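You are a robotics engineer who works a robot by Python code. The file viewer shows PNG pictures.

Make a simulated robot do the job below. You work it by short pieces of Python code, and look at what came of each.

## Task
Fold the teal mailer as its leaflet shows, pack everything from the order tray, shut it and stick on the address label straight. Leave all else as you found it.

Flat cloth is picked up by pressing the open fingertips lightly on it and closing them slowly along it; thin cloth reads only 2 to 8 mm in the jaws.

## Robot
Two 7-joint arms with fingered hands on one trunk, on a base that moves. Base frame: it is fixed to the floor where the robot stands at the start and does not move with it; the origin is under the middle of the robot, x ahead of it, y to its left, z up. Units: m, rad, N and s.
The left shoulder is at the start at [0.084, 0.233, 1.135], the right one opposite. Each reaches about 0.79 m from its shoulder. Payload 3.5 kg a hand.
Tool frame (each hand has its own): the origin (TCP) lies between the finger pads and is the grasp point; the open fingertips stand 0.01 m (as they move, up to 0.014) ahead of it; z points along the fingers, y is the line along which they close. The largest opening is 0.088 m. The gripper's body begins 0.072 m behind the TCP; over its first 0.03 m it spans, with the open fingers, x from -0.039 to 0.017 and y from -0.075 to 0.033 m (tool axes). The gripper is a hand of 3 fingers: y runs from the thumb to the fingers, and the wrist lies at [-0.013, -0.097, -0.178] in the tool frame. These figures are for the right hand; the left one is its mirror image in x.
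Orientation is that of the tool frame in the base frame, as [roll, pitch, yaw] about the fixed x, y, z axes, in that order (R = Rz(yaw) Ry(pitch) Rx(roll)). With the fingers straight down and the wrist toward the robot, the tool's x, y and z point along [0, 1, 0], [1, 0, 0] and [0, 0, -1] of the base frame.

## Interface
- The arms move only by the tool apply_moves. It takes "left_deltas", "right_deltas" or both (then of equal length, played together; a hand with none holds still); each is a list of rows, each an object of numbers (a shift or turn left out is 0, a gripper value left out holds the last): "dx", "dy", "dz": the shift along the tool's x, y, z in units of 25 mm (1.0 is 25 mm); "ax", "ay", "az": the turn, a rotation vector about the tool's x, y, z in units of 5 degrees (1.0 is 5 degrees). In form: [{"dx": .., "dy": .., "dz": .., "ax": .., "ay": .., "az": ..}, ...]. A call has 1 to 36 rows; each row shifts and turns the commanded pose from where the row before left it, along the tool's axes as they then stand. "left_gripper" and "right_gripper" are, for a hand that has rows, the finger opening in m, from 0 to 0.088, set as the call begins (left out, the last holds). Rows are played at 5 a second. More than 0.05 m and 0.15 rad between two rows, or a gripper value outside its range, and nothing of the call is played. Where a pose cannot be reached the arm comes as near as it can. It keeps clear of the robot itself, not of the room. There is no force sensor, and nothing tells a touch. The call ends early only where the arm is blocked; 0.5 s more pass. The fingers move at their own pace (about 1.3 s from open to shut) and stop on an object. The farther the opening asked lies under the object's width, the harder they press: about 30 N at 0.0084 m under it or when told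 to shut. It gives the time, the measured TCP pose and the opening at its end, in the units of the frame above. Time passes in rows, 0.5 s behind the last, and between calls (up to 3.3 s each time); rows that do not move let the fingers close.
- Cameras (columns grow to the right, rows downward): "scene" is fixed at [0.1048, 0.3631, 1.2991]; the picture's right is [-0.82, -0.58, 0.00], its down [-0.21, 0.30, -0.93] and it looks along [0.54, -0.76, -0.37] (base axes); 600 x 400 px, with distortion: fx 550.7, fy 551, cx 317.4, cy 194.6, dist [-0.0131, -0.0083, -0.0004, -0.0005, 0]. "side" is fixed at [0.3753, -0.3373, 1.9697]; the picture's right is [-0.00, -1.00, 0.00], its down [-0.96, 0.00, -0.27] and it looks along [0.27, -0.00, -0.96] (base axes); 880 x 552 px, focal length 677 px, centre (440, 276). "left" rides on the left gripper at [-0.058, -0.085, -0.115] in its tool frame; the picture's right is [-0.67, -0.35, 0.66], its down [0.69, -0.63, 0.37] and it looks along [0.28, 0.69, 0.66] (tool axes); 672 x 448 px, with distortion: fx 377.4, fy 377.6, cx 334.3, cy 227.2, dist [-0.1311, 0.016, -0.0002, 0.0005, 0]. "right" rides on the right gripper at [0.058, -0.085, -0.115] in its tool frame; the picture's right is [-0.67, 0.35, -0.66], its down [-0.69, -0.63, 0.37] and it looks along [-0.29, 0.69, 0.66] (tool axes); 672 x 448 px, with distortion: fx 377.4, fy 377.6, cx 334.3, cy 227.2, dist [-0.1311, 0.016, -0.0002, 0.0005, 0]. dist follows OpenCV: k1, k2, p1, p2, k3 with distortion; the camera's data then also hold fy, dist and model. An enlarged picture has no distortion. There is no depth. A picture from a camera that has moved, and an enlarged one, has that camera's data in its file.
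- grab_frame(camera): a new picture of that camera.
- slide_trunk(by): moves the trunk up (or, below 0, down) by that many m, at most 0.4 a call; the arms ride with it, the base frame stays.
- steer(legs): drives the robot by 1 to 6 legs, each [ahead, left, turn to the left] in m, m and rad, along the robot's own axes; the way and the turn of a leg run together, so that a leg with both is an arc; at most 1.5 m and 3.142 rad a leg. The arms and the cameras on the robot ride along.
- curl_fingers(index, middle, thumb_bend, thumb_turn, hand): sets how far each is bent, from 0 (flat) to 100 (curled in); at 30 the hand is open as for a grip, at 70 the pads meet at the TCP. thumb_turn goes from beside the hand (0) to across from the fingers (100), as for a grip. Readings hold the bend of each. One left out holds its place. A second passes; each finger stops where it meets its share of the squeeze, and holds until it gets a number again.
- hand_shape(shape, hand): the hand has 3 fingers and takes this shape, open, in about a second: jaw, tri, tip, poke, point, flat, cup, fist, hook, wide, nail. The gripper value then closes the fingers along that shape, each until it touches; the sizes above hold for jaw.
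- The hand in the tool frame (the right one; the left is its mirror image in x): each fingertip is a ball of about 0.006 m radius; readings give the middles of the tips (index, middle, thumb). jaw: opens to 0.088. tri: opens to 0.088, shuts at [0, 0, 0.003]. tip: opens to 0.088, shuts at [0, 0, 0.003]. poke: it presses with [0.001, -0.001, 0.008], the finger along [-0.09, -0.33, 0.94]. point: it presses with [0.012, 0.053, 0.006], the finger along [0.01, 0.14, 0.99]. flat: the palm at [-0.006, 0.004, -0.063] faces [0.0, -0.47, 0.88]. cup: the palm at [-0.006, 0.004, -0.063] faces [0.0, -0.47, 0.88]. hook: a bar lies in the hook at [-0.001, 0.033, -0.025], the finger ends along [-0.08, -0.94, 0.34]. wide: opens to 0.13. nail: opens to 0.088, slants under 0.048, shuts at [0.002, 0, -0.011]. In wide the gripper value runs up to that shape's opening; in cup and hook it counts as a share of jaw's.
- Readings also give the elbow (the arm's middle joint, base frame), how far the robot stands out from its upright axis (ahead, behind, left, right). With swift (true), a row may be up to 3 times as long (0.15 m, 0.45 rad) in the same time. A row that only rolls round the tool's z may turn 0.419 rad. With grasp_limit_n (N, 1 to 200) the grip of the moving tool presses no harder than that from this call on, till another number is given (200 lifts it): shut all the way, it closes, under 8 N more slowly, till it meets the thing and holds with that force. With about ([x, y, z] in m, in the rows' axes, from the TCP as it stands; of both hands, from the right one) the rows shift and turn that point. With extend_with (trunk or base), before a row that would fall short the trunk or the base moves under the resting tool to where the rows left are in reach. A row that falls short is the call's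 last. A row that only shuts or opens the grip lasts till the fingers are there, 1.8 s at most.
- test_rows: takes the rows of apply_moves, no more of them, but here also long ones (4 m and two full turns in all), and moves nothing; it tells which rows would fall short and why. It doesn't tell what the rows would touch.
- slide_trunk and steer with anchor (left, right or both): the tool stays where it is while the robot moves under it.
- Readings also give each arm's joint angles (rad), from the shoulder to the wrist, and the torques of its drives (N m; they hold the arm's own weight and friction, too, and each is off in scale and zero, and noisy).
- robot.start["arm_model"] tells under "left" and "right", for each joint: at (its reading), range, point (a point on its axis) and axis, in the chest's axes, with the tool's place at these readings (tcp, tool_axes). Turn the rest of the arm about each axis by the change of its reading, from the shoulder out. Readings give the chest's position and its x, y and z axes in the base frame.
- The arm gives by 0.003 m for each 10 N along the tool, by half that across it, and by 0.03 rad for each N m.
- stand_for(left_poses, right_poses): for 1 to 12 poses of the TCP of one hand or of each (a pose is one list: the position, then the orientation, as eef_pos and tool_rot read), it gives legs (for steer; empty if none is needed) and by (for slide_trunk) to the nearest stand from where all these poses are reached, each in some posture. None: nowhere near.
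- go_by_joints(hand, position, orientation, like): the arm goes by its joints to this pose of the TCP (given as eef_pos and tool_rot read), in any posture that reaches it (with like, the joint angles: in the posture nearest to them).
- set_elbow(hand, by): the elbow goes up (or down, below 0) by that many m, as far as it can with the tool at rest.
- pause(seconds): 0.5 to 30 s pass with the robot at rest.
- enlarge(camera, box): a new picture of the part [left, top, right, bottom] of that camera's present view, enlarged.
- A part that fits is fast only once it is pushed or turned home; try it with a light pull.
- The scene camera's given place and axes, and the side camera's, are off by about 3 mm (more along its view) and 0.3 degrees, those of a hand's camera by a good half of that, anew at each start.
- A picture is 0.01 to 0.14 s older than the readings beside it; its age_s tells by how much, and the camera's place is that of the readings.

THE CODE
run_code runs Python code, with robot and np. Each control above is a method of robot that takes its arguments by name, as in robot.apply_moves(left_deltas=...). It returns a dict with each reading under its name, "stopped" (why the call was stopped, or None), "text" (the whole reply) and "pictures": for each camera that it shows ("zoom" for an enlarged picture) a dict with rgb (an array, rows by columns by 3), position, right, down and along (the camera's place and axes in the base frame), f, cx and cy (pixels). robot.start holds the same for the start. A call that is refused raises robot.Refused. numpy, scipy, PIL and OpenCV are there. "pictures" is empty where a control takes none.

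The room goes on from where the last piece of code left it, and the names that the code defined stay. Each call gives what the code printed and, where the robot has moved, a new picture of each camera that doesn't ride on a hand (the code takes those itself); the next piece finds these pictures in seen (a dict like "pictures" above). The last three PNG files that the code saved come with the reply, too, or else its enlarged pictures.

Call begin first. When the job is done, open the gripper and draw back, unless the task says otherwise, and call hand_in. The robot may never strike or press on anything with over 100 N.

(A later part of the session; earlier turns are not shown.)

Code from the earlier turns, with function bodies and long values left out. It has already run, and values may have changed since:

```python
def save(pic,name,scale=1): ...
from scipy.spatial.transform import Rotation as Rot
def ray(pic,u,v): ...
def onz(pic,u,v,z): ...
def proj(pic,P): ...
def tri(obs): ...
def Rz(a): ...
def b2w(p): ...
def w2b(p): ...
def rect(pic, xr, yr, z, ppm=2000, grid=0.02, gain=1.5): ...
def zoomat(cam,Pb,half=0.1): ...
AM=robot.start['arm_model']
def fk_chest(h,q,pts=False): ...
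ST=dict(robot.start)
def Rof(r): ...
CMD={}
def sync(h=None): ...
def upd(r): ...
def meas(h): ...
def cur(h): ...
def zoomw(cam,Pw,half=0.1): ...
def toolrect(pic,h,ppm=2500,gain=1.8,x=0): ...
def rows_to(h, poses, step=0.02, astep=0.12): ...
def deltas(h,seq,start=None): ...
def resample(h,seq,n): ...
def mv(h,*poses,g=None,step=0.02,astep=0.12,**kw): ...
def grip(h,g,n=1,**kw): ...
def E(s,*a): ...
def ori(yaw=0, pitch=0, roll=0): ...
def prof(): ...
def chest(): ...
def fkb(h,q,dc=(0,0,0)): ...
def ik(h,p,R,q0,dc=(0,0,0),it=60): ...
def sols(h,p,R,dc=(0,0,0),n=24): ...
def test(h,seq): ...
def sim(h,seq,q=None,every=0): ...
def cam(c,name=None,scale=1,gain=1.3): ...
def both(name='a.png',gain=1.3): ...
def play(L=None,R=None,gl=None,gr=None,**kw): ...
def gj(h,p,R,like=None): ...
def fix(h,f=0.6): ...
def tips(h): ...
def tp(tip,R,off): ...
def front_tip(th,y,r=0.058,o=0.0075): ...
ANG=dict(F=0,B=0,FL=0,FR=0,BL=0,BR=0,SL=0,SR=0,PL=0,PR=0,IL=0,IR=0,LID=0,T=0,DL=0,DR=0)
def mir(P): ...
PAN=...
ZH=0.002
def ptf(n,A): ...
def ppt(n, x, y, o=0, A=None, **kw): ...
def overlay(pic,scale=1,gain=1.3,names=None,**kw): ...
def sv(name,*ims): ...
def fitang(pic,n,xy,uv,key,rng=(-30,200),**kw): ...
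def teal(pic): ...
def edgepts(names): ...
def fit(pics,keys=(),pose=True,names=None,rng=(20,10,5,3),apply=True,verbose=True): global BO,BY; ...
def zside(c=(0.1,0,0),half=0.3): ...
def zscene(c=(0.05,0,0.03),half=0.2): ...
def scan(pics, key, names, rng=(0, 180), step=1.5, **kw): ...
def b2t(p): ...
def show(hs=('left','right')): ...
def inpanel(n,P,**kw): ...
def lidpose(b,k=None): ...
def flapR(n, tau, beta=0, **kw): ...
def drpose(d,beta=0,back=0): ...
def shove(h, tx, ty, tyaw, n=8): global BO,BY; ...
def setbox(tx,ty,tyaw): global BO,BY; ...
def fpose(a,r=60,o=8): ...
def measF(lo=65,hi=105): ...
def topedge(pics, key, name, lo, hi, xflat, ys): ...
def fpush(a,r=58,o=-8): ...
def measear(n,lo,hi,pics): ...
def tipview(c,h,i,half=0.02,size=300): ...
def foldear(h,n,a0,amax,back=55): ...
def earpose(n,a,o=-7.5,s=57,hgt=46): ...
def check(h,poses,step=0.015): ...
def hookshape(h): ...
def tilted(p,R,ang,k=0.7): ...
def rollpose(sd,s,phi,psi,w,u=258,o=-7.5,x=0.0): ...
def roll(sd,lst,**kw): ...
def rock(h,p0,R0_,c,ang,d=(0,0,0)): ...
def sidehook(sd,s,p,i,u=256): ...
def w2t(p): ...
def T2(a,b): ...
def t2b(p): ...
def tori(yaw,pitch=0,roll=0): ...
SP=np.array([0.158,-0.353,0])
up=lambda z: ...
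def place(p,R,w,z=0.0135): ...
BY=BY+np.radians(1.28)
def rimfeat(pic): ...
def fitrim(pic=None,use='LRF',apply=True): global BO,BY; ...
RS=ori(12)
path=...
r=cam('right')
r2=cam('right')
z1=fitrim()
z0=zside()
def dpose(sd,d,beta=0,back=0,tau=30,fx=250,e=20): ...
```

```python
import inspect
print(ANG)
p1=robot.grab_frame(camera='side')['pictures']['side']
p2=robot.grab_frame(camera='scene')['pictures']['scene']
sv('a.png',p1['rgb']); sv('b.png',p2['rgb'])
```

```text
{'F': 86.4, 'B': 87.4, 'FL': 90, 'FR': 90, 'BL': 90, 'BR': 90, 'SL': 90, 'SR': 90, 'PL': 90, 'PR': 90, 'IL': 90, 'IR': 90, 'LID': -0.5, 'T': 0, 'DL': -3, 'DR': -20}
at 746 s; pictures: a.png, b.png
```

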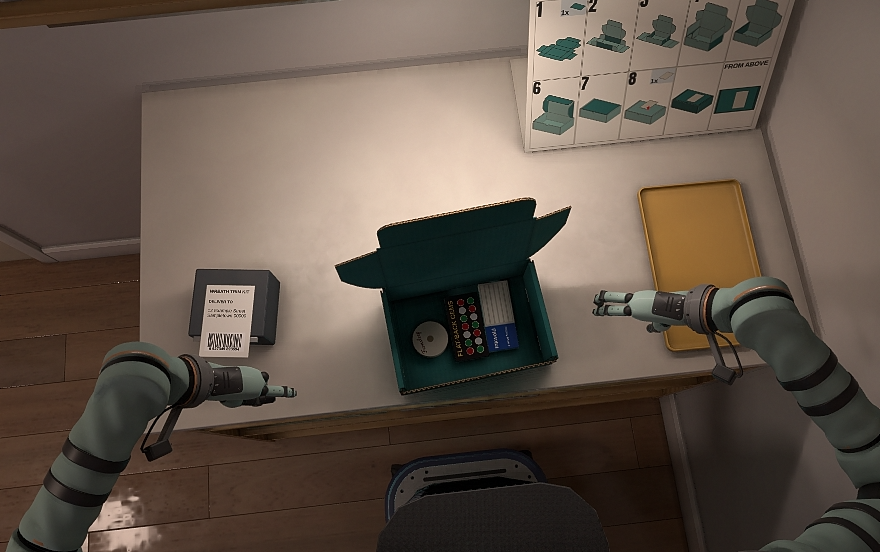

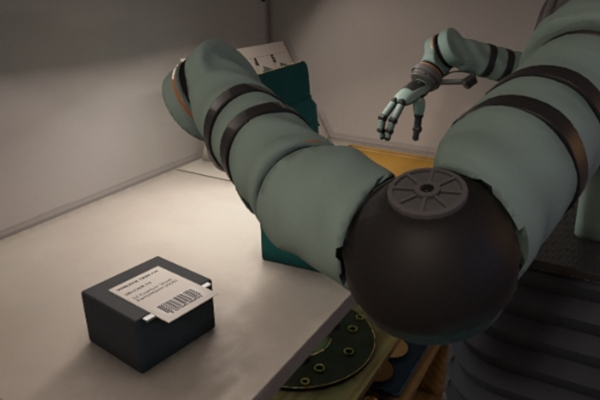

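```python
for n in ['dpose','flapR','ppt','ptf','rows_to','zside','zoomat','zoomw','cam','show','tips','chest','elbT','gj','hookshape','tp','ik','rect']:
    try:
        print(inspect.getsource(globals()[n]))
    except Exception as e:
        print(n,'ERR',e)
for k,v in PAN.items(): print(k,v)
print(ZH)
z=robot.enlarge(camera='side',box=[525,60,775,160])['pictures']['zoom']
sv('a.png',np.clip(z['rgb']*1.3,0,255).astype(np.uint8))
```

```text
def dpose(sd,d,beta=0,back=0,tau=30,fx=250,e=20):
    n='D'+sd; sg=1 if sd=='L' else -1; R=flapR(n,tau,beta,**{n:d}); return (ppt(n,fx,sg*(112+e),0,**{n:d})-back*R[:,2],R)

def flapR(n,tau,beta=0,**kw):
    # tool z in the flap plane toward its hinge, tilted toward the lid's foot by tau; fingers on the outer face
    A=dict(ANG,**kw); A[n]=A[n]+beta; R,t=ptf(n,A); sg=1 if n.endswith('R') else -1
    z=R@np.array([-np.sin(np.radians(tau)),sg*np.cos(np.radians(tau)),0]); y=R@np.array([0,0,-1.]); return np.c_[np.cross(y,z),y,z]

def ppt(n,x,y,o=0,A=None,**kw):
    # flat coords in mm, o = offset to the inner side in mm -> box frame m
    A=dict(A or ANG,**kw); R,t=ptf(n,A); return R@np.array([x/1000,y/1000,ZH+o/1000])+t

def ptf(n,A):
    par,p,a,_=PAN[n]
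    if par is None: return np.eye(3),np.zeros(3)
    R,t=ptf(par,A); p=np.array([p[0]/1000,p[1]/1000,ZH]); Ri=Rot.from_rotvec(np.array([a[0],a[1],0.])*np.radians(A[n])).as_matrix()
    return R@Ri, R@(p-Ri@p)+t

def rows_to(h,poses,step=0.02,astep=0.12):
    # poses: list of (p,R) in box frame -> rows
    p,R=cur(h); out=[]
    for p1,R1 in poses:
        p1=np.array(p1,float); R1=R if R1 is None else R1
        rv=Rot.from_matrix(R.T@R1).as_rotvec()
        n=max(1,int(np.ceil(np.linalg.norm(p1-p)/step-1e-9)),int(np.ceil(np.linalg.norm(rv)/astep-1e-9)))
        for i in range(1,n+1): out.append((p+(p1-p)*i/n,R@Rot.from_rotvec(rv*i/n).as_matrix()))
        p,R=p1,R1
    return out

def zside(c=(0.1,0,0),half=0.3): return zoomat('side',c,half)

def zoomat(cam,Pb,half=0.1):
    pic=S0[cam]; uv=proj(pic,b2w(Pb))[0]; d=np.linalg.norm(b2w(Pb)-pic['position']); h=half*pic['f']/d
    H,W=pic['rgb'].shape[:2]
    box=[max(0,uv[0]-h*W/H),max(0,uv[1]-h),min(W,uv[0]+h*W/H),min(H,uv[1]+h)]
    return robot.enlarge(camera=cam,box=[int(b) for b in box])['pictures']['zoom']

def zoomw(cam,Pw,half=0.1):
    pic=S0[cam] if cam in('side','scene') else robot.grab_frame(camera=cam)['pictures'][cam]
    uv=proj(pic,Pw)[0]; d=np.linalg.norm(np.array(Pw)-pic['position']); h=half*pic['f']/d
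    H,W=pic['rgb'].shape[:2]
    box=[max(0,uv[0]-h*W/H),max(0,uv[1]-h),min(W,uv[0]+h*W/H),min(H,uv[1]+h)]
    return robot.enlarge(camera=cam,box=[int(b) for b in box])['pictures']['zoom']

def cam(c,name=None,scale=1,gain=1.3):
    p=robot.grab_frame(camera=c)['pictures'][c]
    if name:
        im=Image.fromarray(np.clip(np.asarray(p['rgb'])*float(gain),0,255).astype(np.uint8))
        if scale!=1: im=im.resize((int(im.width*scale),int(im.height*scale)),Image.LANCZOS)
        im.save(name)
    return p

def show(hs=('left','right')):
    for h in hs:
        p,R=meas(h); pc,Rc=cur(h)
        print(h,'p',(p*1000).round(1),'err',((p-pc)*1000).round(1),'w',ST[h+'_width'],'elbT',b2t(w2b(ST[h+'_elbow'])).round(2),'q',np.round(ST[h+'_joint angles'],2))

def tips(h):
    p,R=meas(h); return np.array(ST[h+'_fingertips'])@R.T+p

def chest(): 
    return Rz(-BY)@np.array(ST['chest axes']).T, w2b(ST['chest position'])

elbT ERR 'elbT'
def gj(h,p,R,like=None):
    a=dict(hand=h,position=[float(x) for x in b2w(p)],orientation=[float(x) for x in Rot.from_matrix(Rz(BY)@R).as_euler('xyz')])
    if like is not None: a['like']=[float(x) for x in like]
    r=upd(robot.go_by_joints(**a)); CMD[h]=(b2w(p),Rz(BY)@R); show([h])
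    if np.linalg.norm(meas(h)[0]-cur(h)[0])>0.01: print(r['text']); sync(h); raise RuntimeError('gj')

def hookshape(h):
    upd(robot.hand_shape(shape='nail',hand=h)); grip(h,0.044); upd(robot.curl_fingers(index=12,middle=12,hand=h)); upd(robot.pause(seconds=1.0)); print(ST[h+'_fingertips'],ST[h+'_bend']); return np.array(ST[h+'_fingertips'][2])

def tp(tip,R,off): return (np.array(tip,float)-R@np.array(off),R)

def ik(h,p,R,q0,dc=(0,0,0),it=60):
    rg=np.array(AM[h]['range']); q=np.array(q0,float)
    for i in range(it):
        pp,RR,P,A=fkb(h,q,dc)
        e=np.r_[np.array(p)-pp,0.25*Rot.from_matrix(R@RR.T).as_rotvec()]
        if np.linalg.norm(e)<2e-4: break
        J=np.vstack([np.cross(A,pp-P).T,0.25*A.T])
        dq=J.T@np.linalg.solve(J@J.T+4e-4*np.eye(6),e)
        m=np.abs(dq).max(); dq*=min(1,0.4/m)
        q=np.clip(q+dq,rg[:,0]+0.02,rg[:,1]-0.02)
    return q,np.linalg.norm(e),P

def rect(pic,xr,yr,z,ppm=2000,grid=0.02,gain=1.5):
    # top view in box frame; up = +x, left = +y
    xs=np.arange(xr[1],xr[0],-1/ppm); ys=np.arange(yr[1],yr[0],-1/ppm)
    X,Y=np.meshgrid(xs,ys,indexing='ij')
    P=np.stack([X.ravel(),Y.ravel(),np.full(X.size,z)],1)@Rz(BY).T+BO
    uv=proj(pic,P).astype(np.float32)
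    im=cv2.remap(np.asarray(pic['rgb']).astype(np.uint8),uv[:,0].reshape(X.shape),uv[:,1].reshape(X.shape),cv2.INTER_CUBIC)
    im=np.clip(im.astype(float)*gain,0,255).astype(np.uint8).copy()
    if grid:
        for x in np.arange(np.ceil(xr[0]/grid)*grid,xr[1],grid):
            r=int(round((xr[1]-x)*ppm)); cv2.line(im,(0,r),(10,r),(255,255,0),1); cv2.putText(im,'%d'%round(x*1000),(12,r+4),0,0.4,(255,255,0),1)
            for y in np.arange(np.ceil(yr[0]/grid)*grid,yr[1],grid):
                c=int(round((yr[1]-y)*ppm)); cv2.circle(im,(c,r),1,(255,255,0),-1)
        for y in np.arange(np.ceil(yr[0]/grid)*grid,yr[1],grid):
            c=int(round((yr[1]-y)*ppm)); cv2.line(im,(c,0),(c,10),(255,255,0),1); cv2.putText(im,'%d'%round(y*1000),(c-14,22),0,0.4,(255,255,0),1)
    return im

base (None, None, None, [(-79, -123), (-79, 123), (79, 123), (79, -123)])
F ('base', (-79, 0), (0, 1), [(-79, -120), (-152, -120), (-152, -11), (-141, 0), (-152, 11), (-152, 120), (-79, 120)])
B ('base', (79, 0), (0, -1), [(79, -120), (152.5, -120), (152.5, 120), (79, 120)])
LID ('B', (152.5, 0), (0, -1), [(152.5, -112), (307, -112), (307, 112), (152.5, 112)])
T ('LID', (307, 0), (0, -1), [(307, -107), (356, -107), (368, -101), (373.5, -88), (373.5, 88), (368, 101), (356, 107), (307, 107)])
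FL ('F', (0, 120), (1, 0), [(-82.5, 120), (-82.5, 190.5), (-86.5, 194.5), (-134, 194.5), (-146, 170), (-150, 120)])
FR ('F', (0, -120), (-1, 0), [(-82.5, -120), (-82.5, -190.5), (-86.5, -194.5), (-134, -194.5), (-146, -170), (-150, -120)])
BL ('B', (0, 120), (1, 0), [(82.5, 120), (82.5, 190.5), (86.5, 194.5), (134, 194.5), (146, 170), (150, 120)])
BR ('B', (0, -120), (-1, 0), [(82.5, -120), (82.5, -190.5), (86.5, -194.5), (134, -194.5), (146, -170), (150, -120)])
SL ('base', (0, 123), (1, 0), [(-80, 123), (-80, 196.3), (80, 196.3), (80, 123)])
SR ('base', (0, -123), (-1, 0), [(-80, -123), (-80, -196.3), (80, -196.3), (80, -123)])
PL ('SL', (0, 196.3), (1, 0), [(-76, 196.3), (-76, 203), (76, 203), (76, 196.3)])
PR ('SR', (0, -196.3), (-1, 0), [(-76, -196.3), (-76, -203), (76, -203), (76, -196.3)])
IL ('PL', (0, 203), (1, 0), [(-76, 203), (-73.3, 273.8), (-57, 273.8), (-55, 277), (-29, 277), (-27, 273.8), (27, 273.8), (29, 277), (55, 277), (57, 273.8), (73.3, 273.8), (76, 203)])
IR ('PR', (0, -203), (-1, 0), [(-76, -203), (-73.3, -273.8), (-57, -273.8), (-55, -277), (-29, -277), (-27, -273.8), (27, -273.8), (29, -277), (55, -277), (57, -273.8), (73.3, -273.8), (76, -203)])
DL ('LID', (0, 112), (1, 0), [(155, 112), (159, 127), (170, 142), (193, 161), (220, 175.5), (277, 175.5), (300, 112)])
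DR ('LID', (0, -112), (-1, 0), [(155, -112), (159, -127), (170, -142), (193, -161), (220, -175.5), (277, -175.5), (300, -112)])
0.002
at 746 s; pictures: a.png
```

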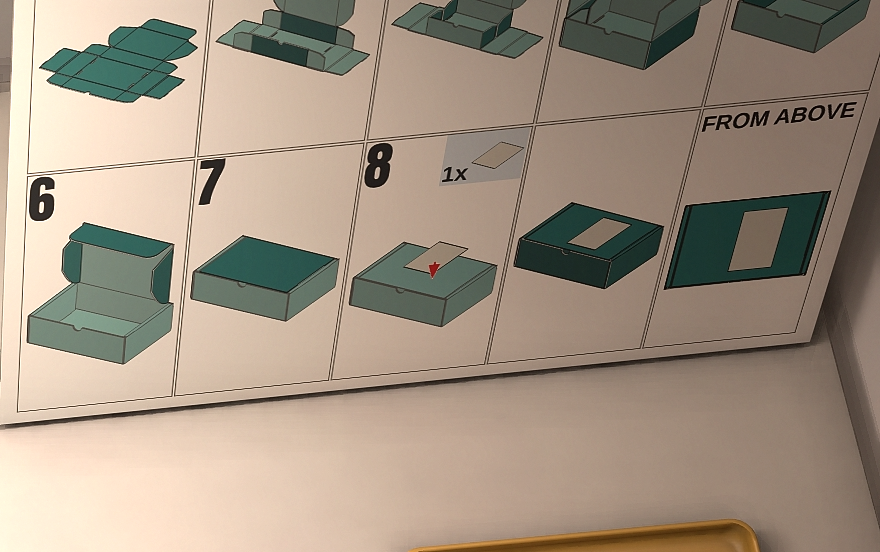

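```python
pic=fitrim()
z=zside((0.05,0,0.12),0.16)
fit([z],keys=('LID','T','DL','DR'),pose=False,names=['LID','T','DL','DR'],rng=(10,5,3))
sv('a.png',overlay(z,names=['LID','T','DL','DR','F','SL','SR','PL','PR']))
upd(robot.pause(seconds=0.5)); show()
d0=ANG['DR']
path=[dpose('R',d0,0,0.09,tau=20),dpose('R',d0,0,0,tau=20)]+[dpose('R',d,18,0,tau=20) for d in np.linspace(d0+10,92,8)]
sim('right',rows_to('right',path),every=6)
test('right',rows_to('right',path))
for p,R in path: print((p*1000).round(0), ((p+R@np.array([-0.013,-0.097,-0.178]))*1000).round(0), ((p+R@np.array([0.058,-0.085,-0.115]))*1000).round(0))
```

```text
rim [-0. -0.  0.] e 0.005 table [ 1.3 13.4  0. ] yaw 5.4
fit  {'LID': -2.2, 'T': -1.0, 'DL': -2.2, 'DR': -19.5} n [119] med 0.27
left p [-50.8 323.8 153.1] err [-2.6  0.6 -0.6] w 0.0805 elbT [-0.33  0.55  0.3 ] q [ 0.16  1.27 -0.09  2.11  2.25 -1.63 -0.4 ]
right p [ -51.7 -221.4  138.4] err [-1.7 -1.3 -1.6] w 0.0732 elbT [-0.32 -0.47  0.24] q [ 0.2   1.06 -0.17  2.1   1.92 -1.3  -0.22]
    0 [ 0.3   1.05 -0.22  1.99  2.   -1.32 -0.17] [-0.34 -0.45  0.24]
    6 [ 0.65  0.92 -0.41  1.4   2.41 -1.45  0.13] [-0.25 -0.42  0.26]
    12 [ 0.84  0.76 -0.49  0.98  2.63 -1.48  0.41] [-0.19 -0.37  0.26]
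    18 [ 0.62  0.81 -0.53  1.47  2.26 -0.92  0.53] [-0.25 -0.39  0.23]
    24 [ 0.39  0.82 -0.49  1.95  0.85 -0.65  1.8 ] [-0.3 -0.4  0.2]
    30 [ 0.21  0.32 -0.36  2.15  0.19 -1.26  2.23] [-0.34 -0.28  0.11]
    36 [ 0.2  -0.08 -0.46  2.03 -0.45 -1.58  2.53] [-0.33 -0.16  0.1 ]
    42 [ 0.35 -0.38 -0.38  1.63 -0.85 -1.93  2.98] [-0.3  -0.07  0.13]
right sim end q [ 0.35 -0.38 -0.38  1.63 -0.85 -1.93  2.98] elb [-0.3  -0.07  0.13] wr [-0.05  0.04  0.23] margin 0.02 err 0.0058 min|q6| 0.38
every row is in reach
right fingertips at the last pose, as now bent (base frame): [[0.679, -0.52, 1.038], [0.673, -0.519, 1.025], [0.689, -0.436, 1.031]]
[ 128. -211.  200.] [  98. -405.  252.] [  85. -322.  298.]
[  97. -131.  172.] [  67. -325.  223.] [  54. -242.  270.]
[  94. -132.  172.] [ -23. -287.  231.] [   5. -206.  274.]
[  89. -132.  173.] [ -63. -252.  234.] [ -16. -180.  276.]
[  84. -131.  173.] [ -93. -208.  237.] [ -29. -149.  277.]
[  79. -129.  174.] [-111. -158.  238.] [ -34. -116.  277.]
[  76. -125.  174.] [-116. -105.  239.] [-31. -82. 277.]
[  73. -121.  174.] [-107.  -52.  238.] [-20. -51. 276.]
[  71. -116.  174.] [-86.  -3. 236.] [ -1. -23. 274.]
[  71. -111.  174.] [-53.  39. 233.] [ 25.  -1. 272.]
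at 746 s; pictures: scene, side, a.png
```

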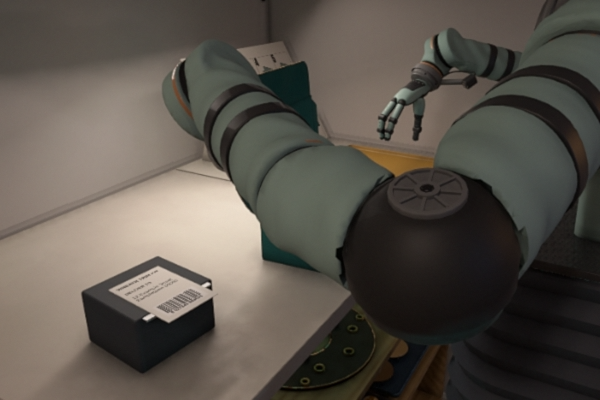

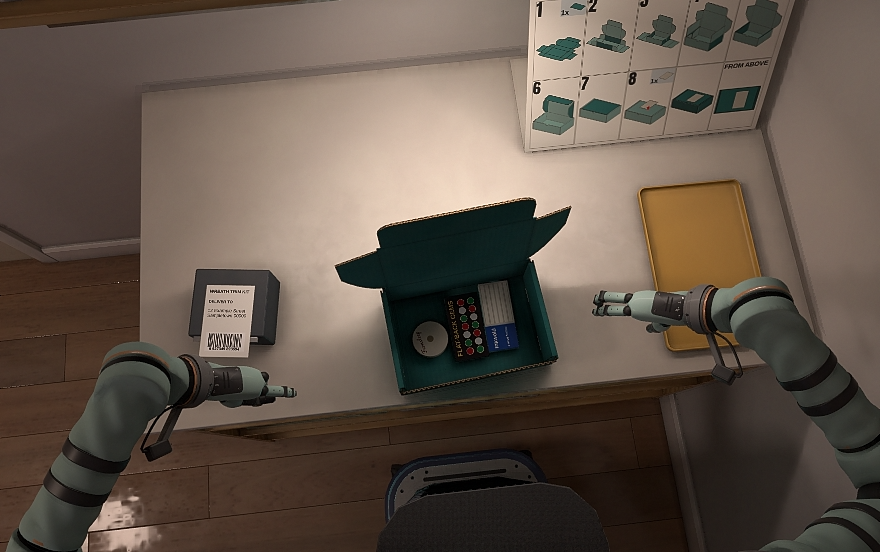

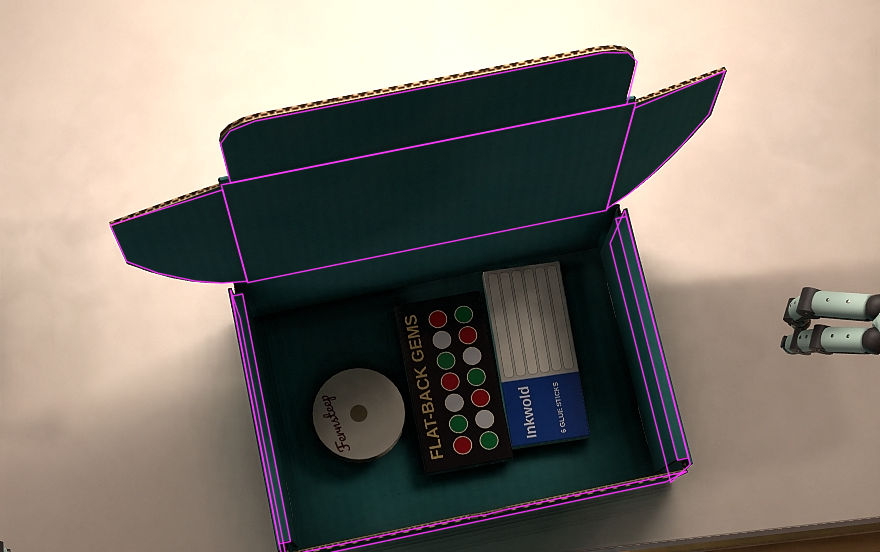

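```python
ANG['LID']=-0.7; ANG['T']=0
upd(robot.hand_shape(shape='jaw',hand='left'))
fix('left')
RL=ori(-90,0)
check('left',[((-0.035,0.1195,0.15),RL),((-0.035,0.1195,0.058),RL)])
mv('left',((-0.035,0.1195,0.13),RL),g=0.04)
fix('left'); mv('left',((-0.035,0.1195,0.10),RL)); fix('left'); mv('left',((-0.035,0.1195,0.058),RL),step=0.01)
show(['left']); print((tips('left')*1000).round(1))
fix('right')
mv('right',dpose('R',ANG['DR'],0,0.09,tau=20),g=0.05)
fix('right'); show(['right'])
z=zside((0.05,0,0.12),0.2); sv('a.png',overlay(z,names=['LID','T','DL','DR','F']))
p=cam('right'); sv('b.png',overlay(p,gain=1.6,names=['LID','T','DL','DR','F']))
```

```text
left p [-37.2 118.2  58.1] err [-2.2 -1.3  0.1] w 0.0397 elbT [-0.23  0.44  0.19] q [ 0.48  0.72 -0.62  2.    1.64 -1.5  -0.12]
[[-42.   91.4  54.4]
 [-28.2  91.6  56. ]
 [-37.2 145.   54.8]]
right p [ 123.2 -211.7  201. ] err [-0.5 -0.5 -0.2] w 0.0503 elbT [-0.16 -0.38  0.26] q [ 0.81  0.73 -0.36  0.98  2.57 -1.57  0.45]
at 755 s; pictures: scene, side, a.png, b.png
```

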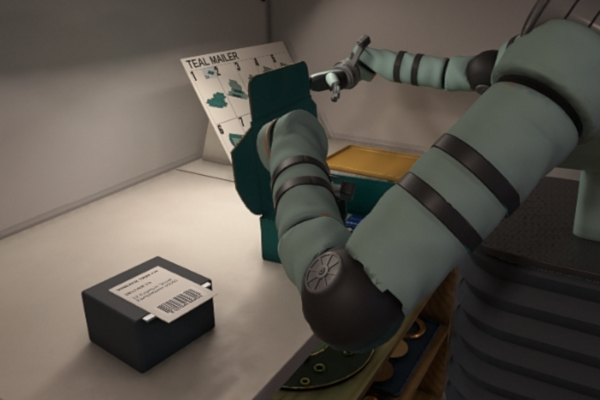

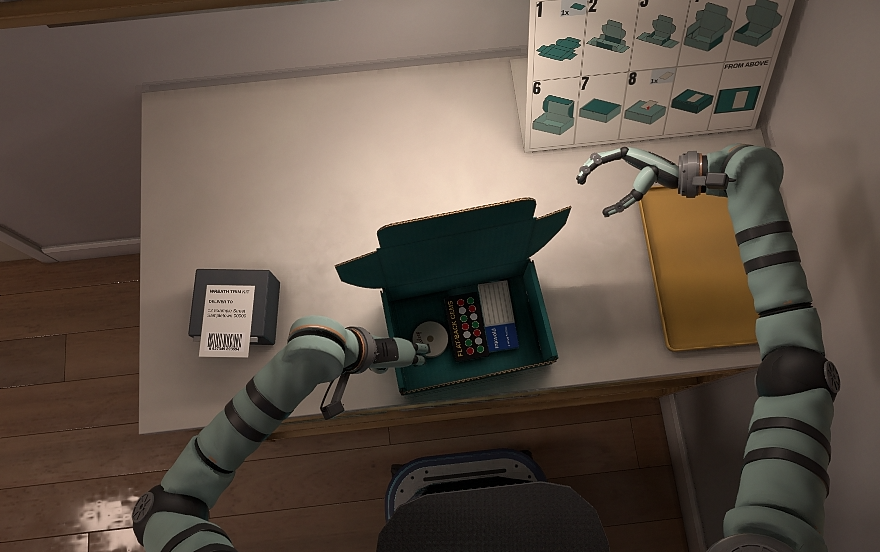

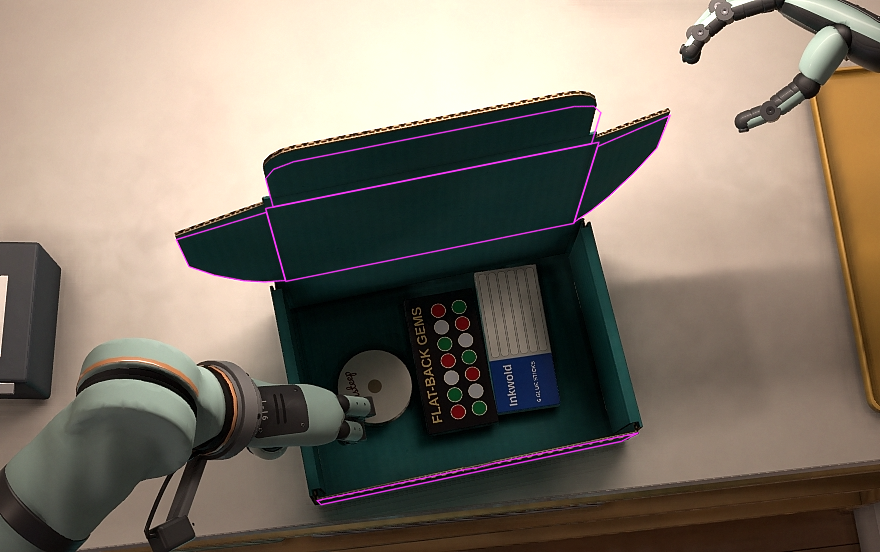

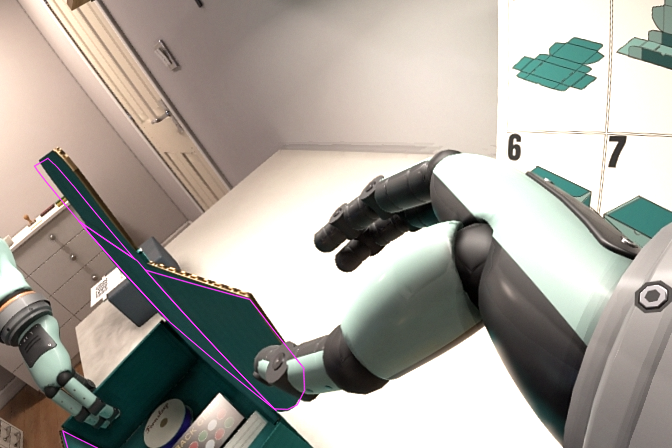

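```python
ANG['LID']=-3.0
mv('left',((-0.035,0.1205,0.058),RL))
grip('left',0.0,n=2,grasp_limit_n=10)
show(['left'])
mv('right',dpose('R',ANG['DR'],0,0.09,tau=20),dpose('R',ANG['DR'],0,0.0,tau=20),step=0.012)
show(['right']); print((tips('right')*1000).round(1)); print([inpanel('DR',t) for t in tips('right')])
z=zside((0.05,0,0.12),0.2); sv('a.png',overlay(z,names=['LID','T','DL','DR','F']))
p=cam('right'); sv('b.png',overlay(p,gain=1.6,names=['LID','T','DL','DR','F']))
```

```text
left p [-36.7 118.3  58.1] err [-1.7 -2.2  0.1] w 0.0027 elbT [-0.23  0.44  0.18] q [ 0.47  0.71 -0.61  2.    1.64 -1.52 -0.13]
right p [  98.6 -131.5  173.3] err [ 0.1 -0.7  1.5] w 0.0503 elbT [-0.18 -0.36  0.21] q [ 0.68  0.64 -0.37  1.26  2.34 -1.35  0.55]
[[ 126.6 -115.4  173.6]
 [ 127.1 -120.5  160.6]
 [  68.3 -138.8  175.2]]
[array([ 254.6, -126.7,  -31.4]), array([ 241.6, -132.1,  -31.3]), array([ 250.4, -129.3,   31.3])]
at 760 s; pictures: scene, side, a.png, b.png
```

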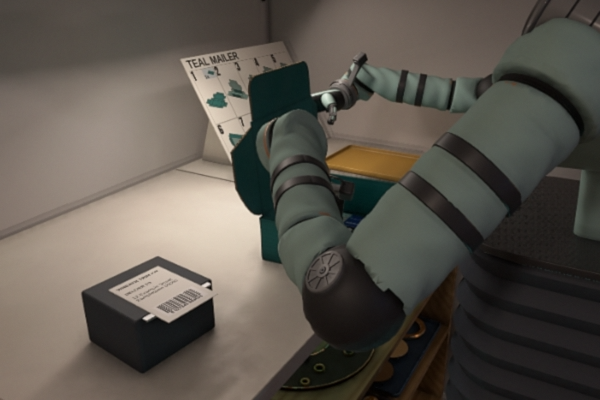

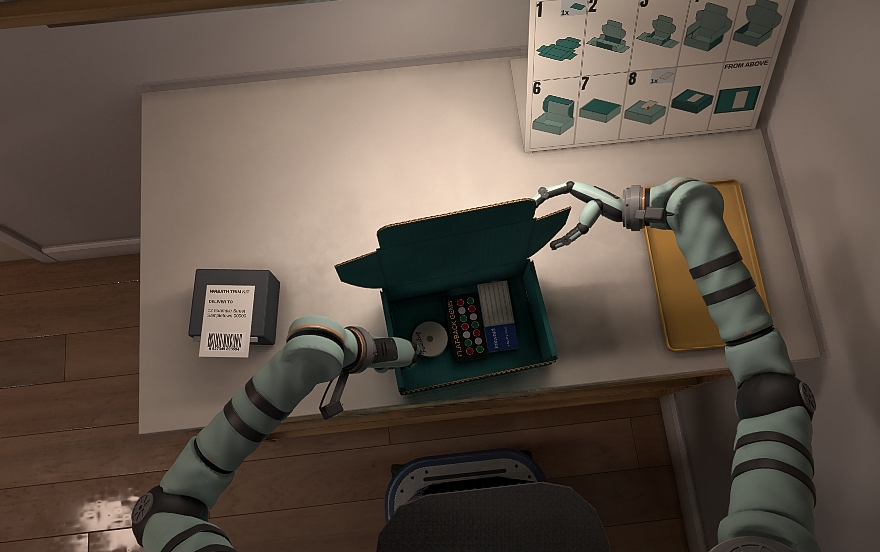

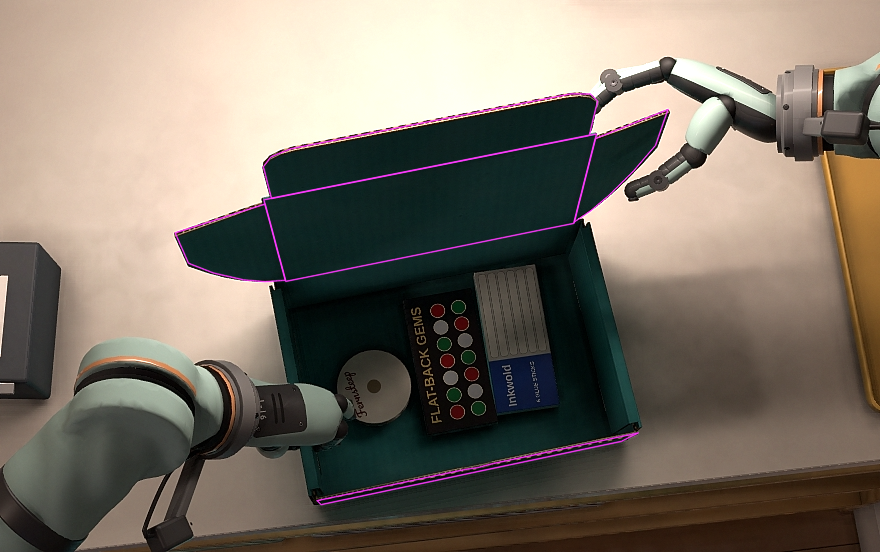

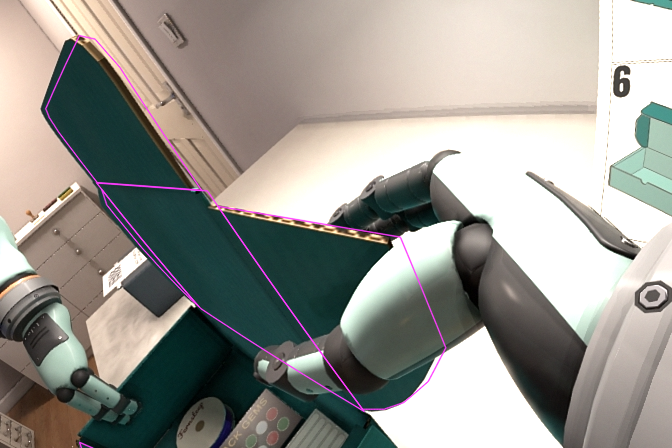

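```python
grip('right',0.0,n=2,grasp_limit_n=15)
show(['right'])
d0=ANG['DR']
path=[dpose('R',d,min(18,(d-d0)*0.6),0,tau=20) for d in np.linspace(d0+8,45,7)]
mv('right',*path,astep=0.1)
show()
z=zside((0.05,0,0.12),0.2); p=cam('right')
sv('a.png',overlay(z,names=['LID','T','DL','DR','F'],DR=45))
sv('b.png',overlay(p,gain=1.6,names=['LID','T','DL','DR','F'],DR=45))
```

```text
right p [  98.8 -131.4  173.2] err [ 0.3 -0.5  1.4] w 0.0 elbT [-0.18 -0.36  0.21] q [ 0.68  0.64 -0.37  1.26  2.34 -1.35  0.55]
left p [-35.6 119.6  57.5] err [-0.6 -0.9 -0.5] w 0.0016 elbT [-0.23  0.44  0.18] q [ 0.47  0.71 -0.61  2.    1.64 -1.52 -0.12]
right p [  77.  -124.5  175.6] err [-0.7  1.6  1.8] w 0.0 elbT [-0.31 -0.25  0.1 ] q [ 0.21  0.17 -0.42  2.15 -0.04 -1.44  2.35]
at 766 s; pictures: scene, side, a.png, b.png
```

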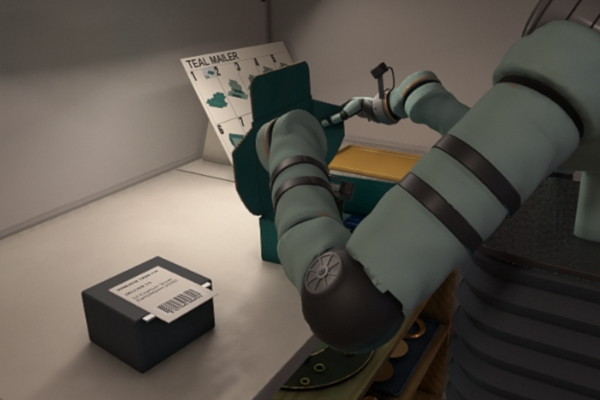

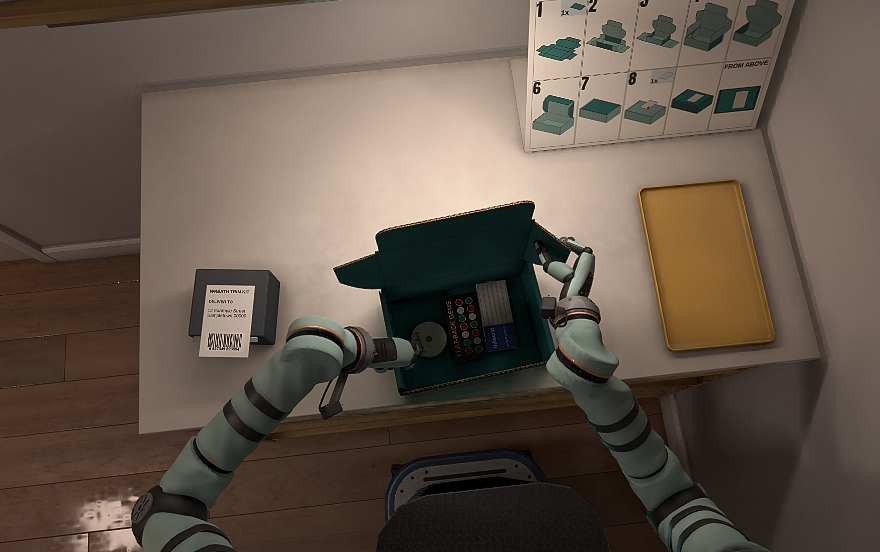

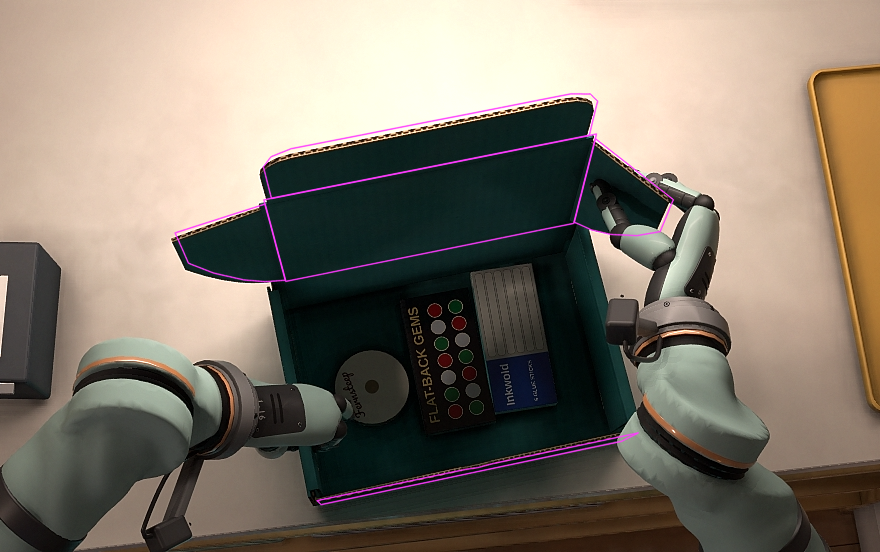

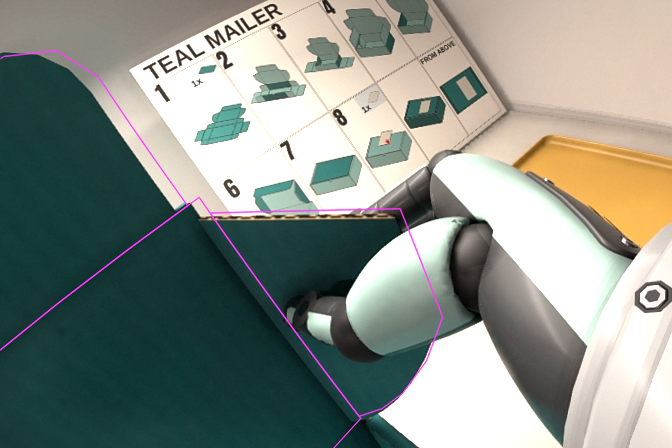

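```python
def sh(pose,d): return (pose[0]+np.array(d),pose[1])
path=[sh(dpose('R',d,18,0,tau=20),(0,0.001,0)) for d in np.linspace(52,92,6)]
check('right',path)
mv('right',*path,astep=0.1)
show()
z=zside((0.05,0,0.12),0.2); p=cam('right')
sv('a.png',overlay(z,names=['LID','T','DL','DR','F'],DR=92))
sv('b.png',overlay(p,gain=1.6,names=['LID','T','DL','DR','F'],DR=92))
```

```text
Traceback (most recent call last):
  File "code107", line 3, in <module>
    check('right',path)
    ~~~~~^^^^^^^^^^^^^^
  File "code57", line 11, in check
    if 'every row is in reach' not in t: raise RuntimeError(t.split('\n')[0])
                                         ^^^^^^^^^^^^^^^^^^^^^^^^^^^^^^^^^^^^
RuntimeError: right hand would fall short: row 9, 10, 11, 12 (row 9: the arm would meet the robot's body; short by 0.001 m and 0.052 rad; another posture of the arm reaches the last pose; with extend_with the robot looks for a place from which the rows are in reach)
at 766 s; pictures: scene, side
```

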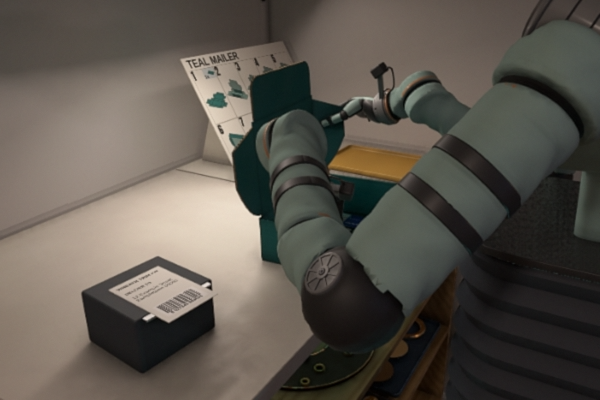

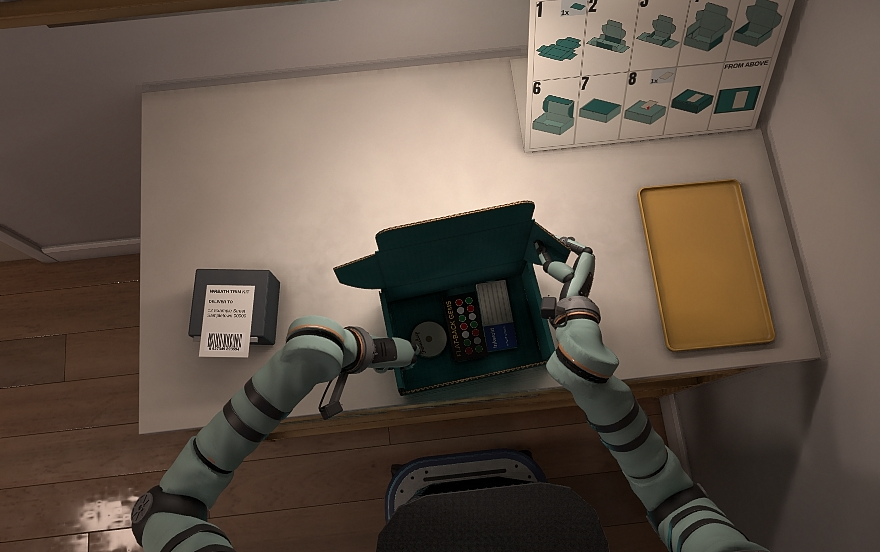

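```python
def simd(h,seq,dc,q=None):
    q=np.array(ST[h+'_joint angles']) if q is None else q; rg=np.array(AM[h]['range'])
    for t in np.linspace(0,1,6)[1:]:
        q,e,P=ik(h,*cur(h),q,dc=np.array(dc)*t)
    worst=9;we=0
    for p,R in seq:
        q,e,P=ik(h,p,R,q,dc=dc); worst=min(worst,np.minimum(q-rg[:,0],rg[:,1]-q).min()); we=max(we,e)
    print(dc,h,'q',q.round(2),'elb rel chest',(P[3]-chest()[1]-dc).round(2),'margin %.2f err %.4f'%(worst,we)); return q
print(np.array(AM['right']['range']).round(2)); print(chest())
s=rows_to('right',path)
for dc in [(0,0,0),(0,0.06,0),(0,0.12,0),(-0.04,0.06,0),(-0.04,0.12,0),(-0.07,0.12,0),(-0.07,0.0,0)]: simd('right',s,dc)
print(robot.stand_for(right_poses=[[*map(float,b2w(p)),*map(float,Rot.from_matrix(Rz(BY)@R).as_euler('xyz'))] for p,R in path])['text'][:400])
```

```text
[[-1.15  2.97]
 [-0.4   2.57]
 [-2.57  2.57]
 [ 0.03  2.51]
 [-2.86  2.86]
 [-2.86  2.86]
 [-3.    3.  ]]
(array([[ 0.9938,  0.1002,  0.049 ],
       [-0.1001,  0.995 , -0.0045],
       [-0.0492, -0.0005,  0.9988]]), array([-0.421 ,  0.0536,  0.3882]))
(0, 0, 0) right q [ 0.36 -0.38 -0.38  1.63 -0.83 -1.95  2.98] elb rel chest [ 0.12 -0.12 -0.26] margin 0.02 err 0.0046
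(0, 0.06, 0) right q [ 0.33 -0.27 -0.33  1.76 -0.75 -1.89  2.88] elb rel chest [ 0.12 -0.16 -0.27] margin 0.12 err 0.0000
(0, 0.12, 0) right q [ 0.31 -0.14 -0.25  1.86 -0.64 -1.83  2.79] elb rel chest [ 0.12 -0.2  -0.28] margin 0.21 err 0.0000
(-0.04, 0.06, 0) right q [ 0.47 -0.26 -0.25  1.6  -0.71 -1.87  2.92] elb rel chest [ 0.16 -0.16 -0.26] margin 0.08 err 0.0000
(-0.04, 0.12, 0) right q [ 0.44 -0.14 -0.2   1.69 -0.62 -1.81  2.83] elb rel chest [ 0.15 -0.2  -0.27] margin 0.17 err 0.0000
(-0.07, 0.12, 0) right q [ 0.53 -0.13 -0.16  1.56 -0.61 -1.79  2.87] elb rel chest [ 0.18 -0.2  -0.25] margin 0.13 err 0.0000
(-0.07, 0.0, 0) right q [ 0.62 -0.38 -0.15  1.32 -0.87 -1.84  2.98] elb rel chest [ 0.18 -0.12 -0.23] margin 0.02 err 0.0251
legs: []
by: 0.0
at 766 s; pictures: scene, side
```

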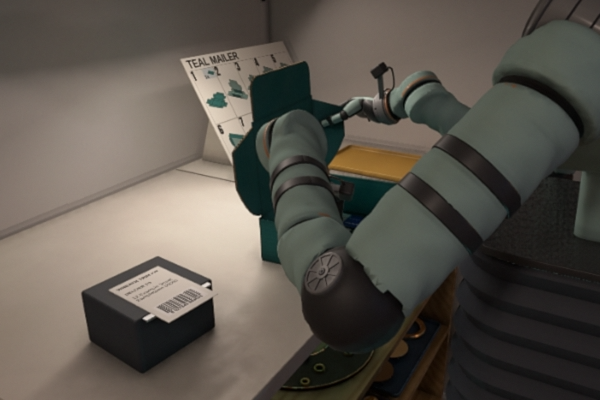

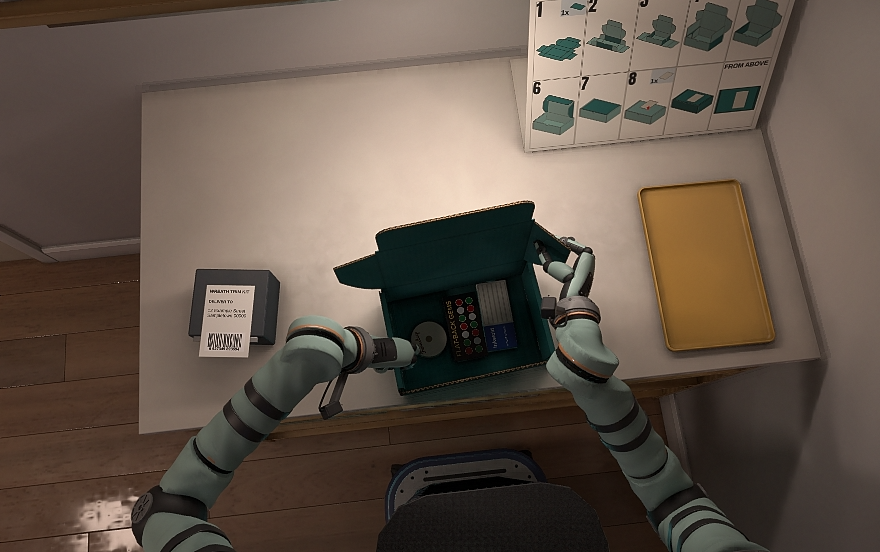

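```python
keep={h:CMD[h] for h in ('left','right')}
r=upd(robot.steer(legs=[[-0.05,0.105,0]],anchor='both')); print(r['stopped']); show(); print(chest()[1])
sync(); show()
check('right',path)
mv('right',*path,astep=0.1)
show()
z=zside((0.05,0,0.12),0.2); p=cam('right')
sv('a.png',overlay(z,names=['LID','T','DL','DR','F'],DR=92))
sv('b.png',overlay(p,gain=1.6,names=['LID','T','DL','DR','F'],DR=92))
```

```text
None
left p [-36.6 120.8  58.2] err [-1.6  0.3  0.2] w 0.0016 elbT [-0.22  0.45  0.18] q [ 0.7   0.42 -0.73  1.7   1.52 -1.51 -0.06]
right p [  79.1 -125.4  174.5] err [1.3 0.8 0.7] w 0.0 elbT [-0.34 -0.22  0.12] q [ 0.26  0.41 -0.2   2.03  0.23 -1.25  2.26]
[-0.4578  0.1621  0.3877]
left p [-36.6 120.8  58.2] err [0. 0. 0.] w 0.0016 elbT [-0.22  0.45  0.18] q [ 0.7   0.42 -0.73  1.7   1.52 -1.51 -0.06]
right p [  79.1 -125.4  174.5] err [0. 0. 0.] w 0.0 elbT [-0.34 -0.22  0.12] q [ 0.26  0.41 -0.2   2.03  0.23 -1.25  2.26]
left p [-36.4 121.1  58.1] err [ 0.2  0.3 -0.1] w 0.0023 elbT [-0.22  0.45  0.18] q [ 0.7   0.42 -0.73  1.71  1.52 -1.51 -0.06]
right p [  71.4 -109.6  173.9] err [-0.5  0.7 -0.5] w 0.0 elbT [-0.29 -0.07  0.12] q [ 0.45 -0.08 -0.29  1.71 -0.51 -1.95  2.93]
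at 773 s; pictures: scene, side, a.png, b.png
```

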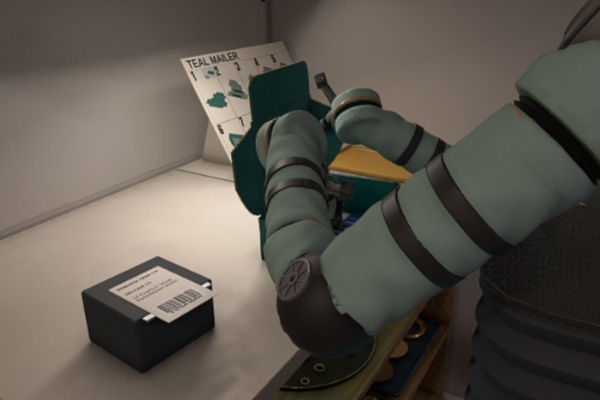

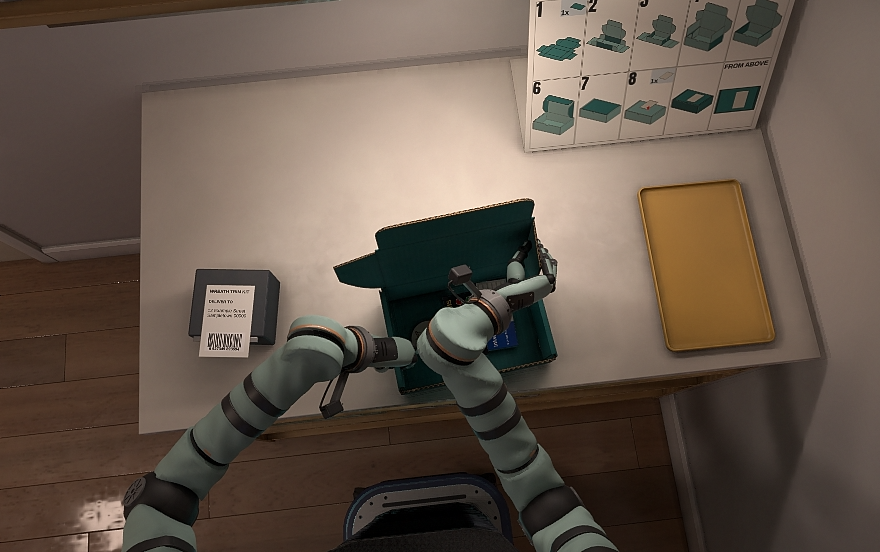

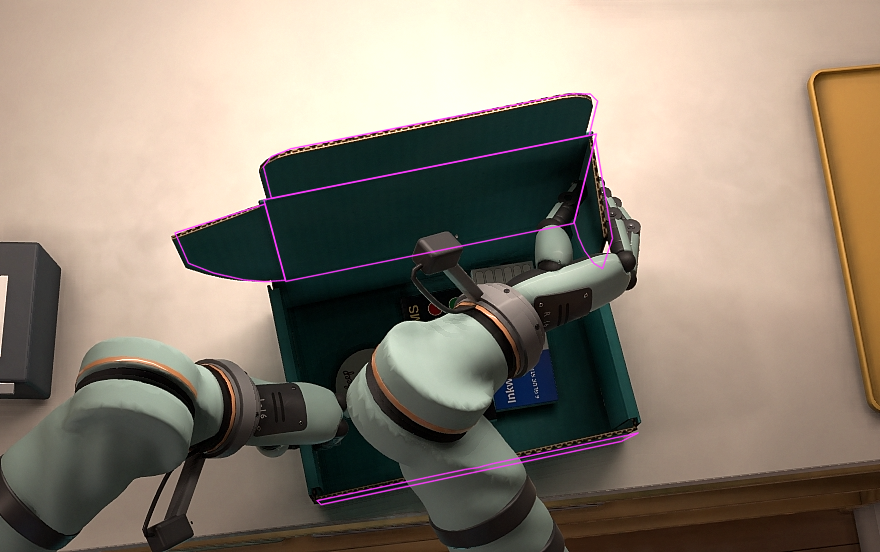

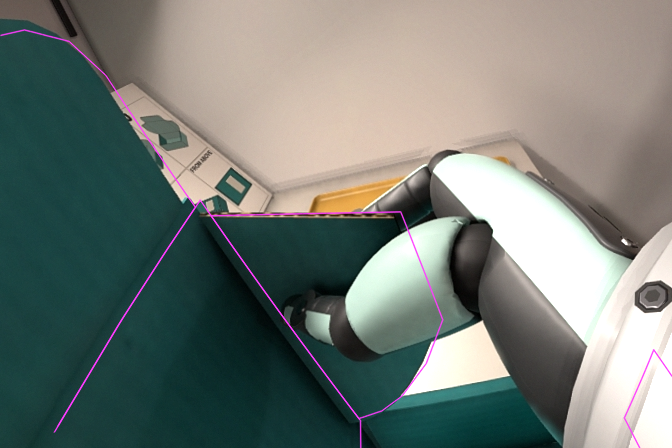

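```python
path=[sh(dpose('R',d,18*(d-60)/32,0,tau=20),(0,0.002,0)) for d in np.linspace(88,60,6)]
mv('right',*path,astep=0.1)
grip('right',0.035,n=3)
mv('right',sh(dpose('R',60,0,0.085,tau=20),(0,0.002,0)),step=0.015)
show()
z=zside((0.05,0,0.12),0.2); p=cam('right')
sv('a.png',overlay(z,names=['LID','T','DL','DR','F'],DR=60))
sv('b.png',overlay(p,gain=1.6,names=['LID','T','DL','DR','F'],DR=60))
```

```text
left p [-35.5 119.6  57.4] err [ 1.1 -1.1 -0.8] w 0.0029 elbT [-0.21  0.45  0.18] q [ 0.7   0.42 -0.73  1.7   1.52 -1.51 -0.06]
right p [   7.6 -159.1  211.8] err [-1.   0.9  2. ] w 0.0337 elbT [-0.39 -0.31  0.16] q [ 0.11  0.7  -0.13  2.31  0.46 -1.32  2.4 ]
at 780 s; pictures: scene, side, a.png, b.png
```

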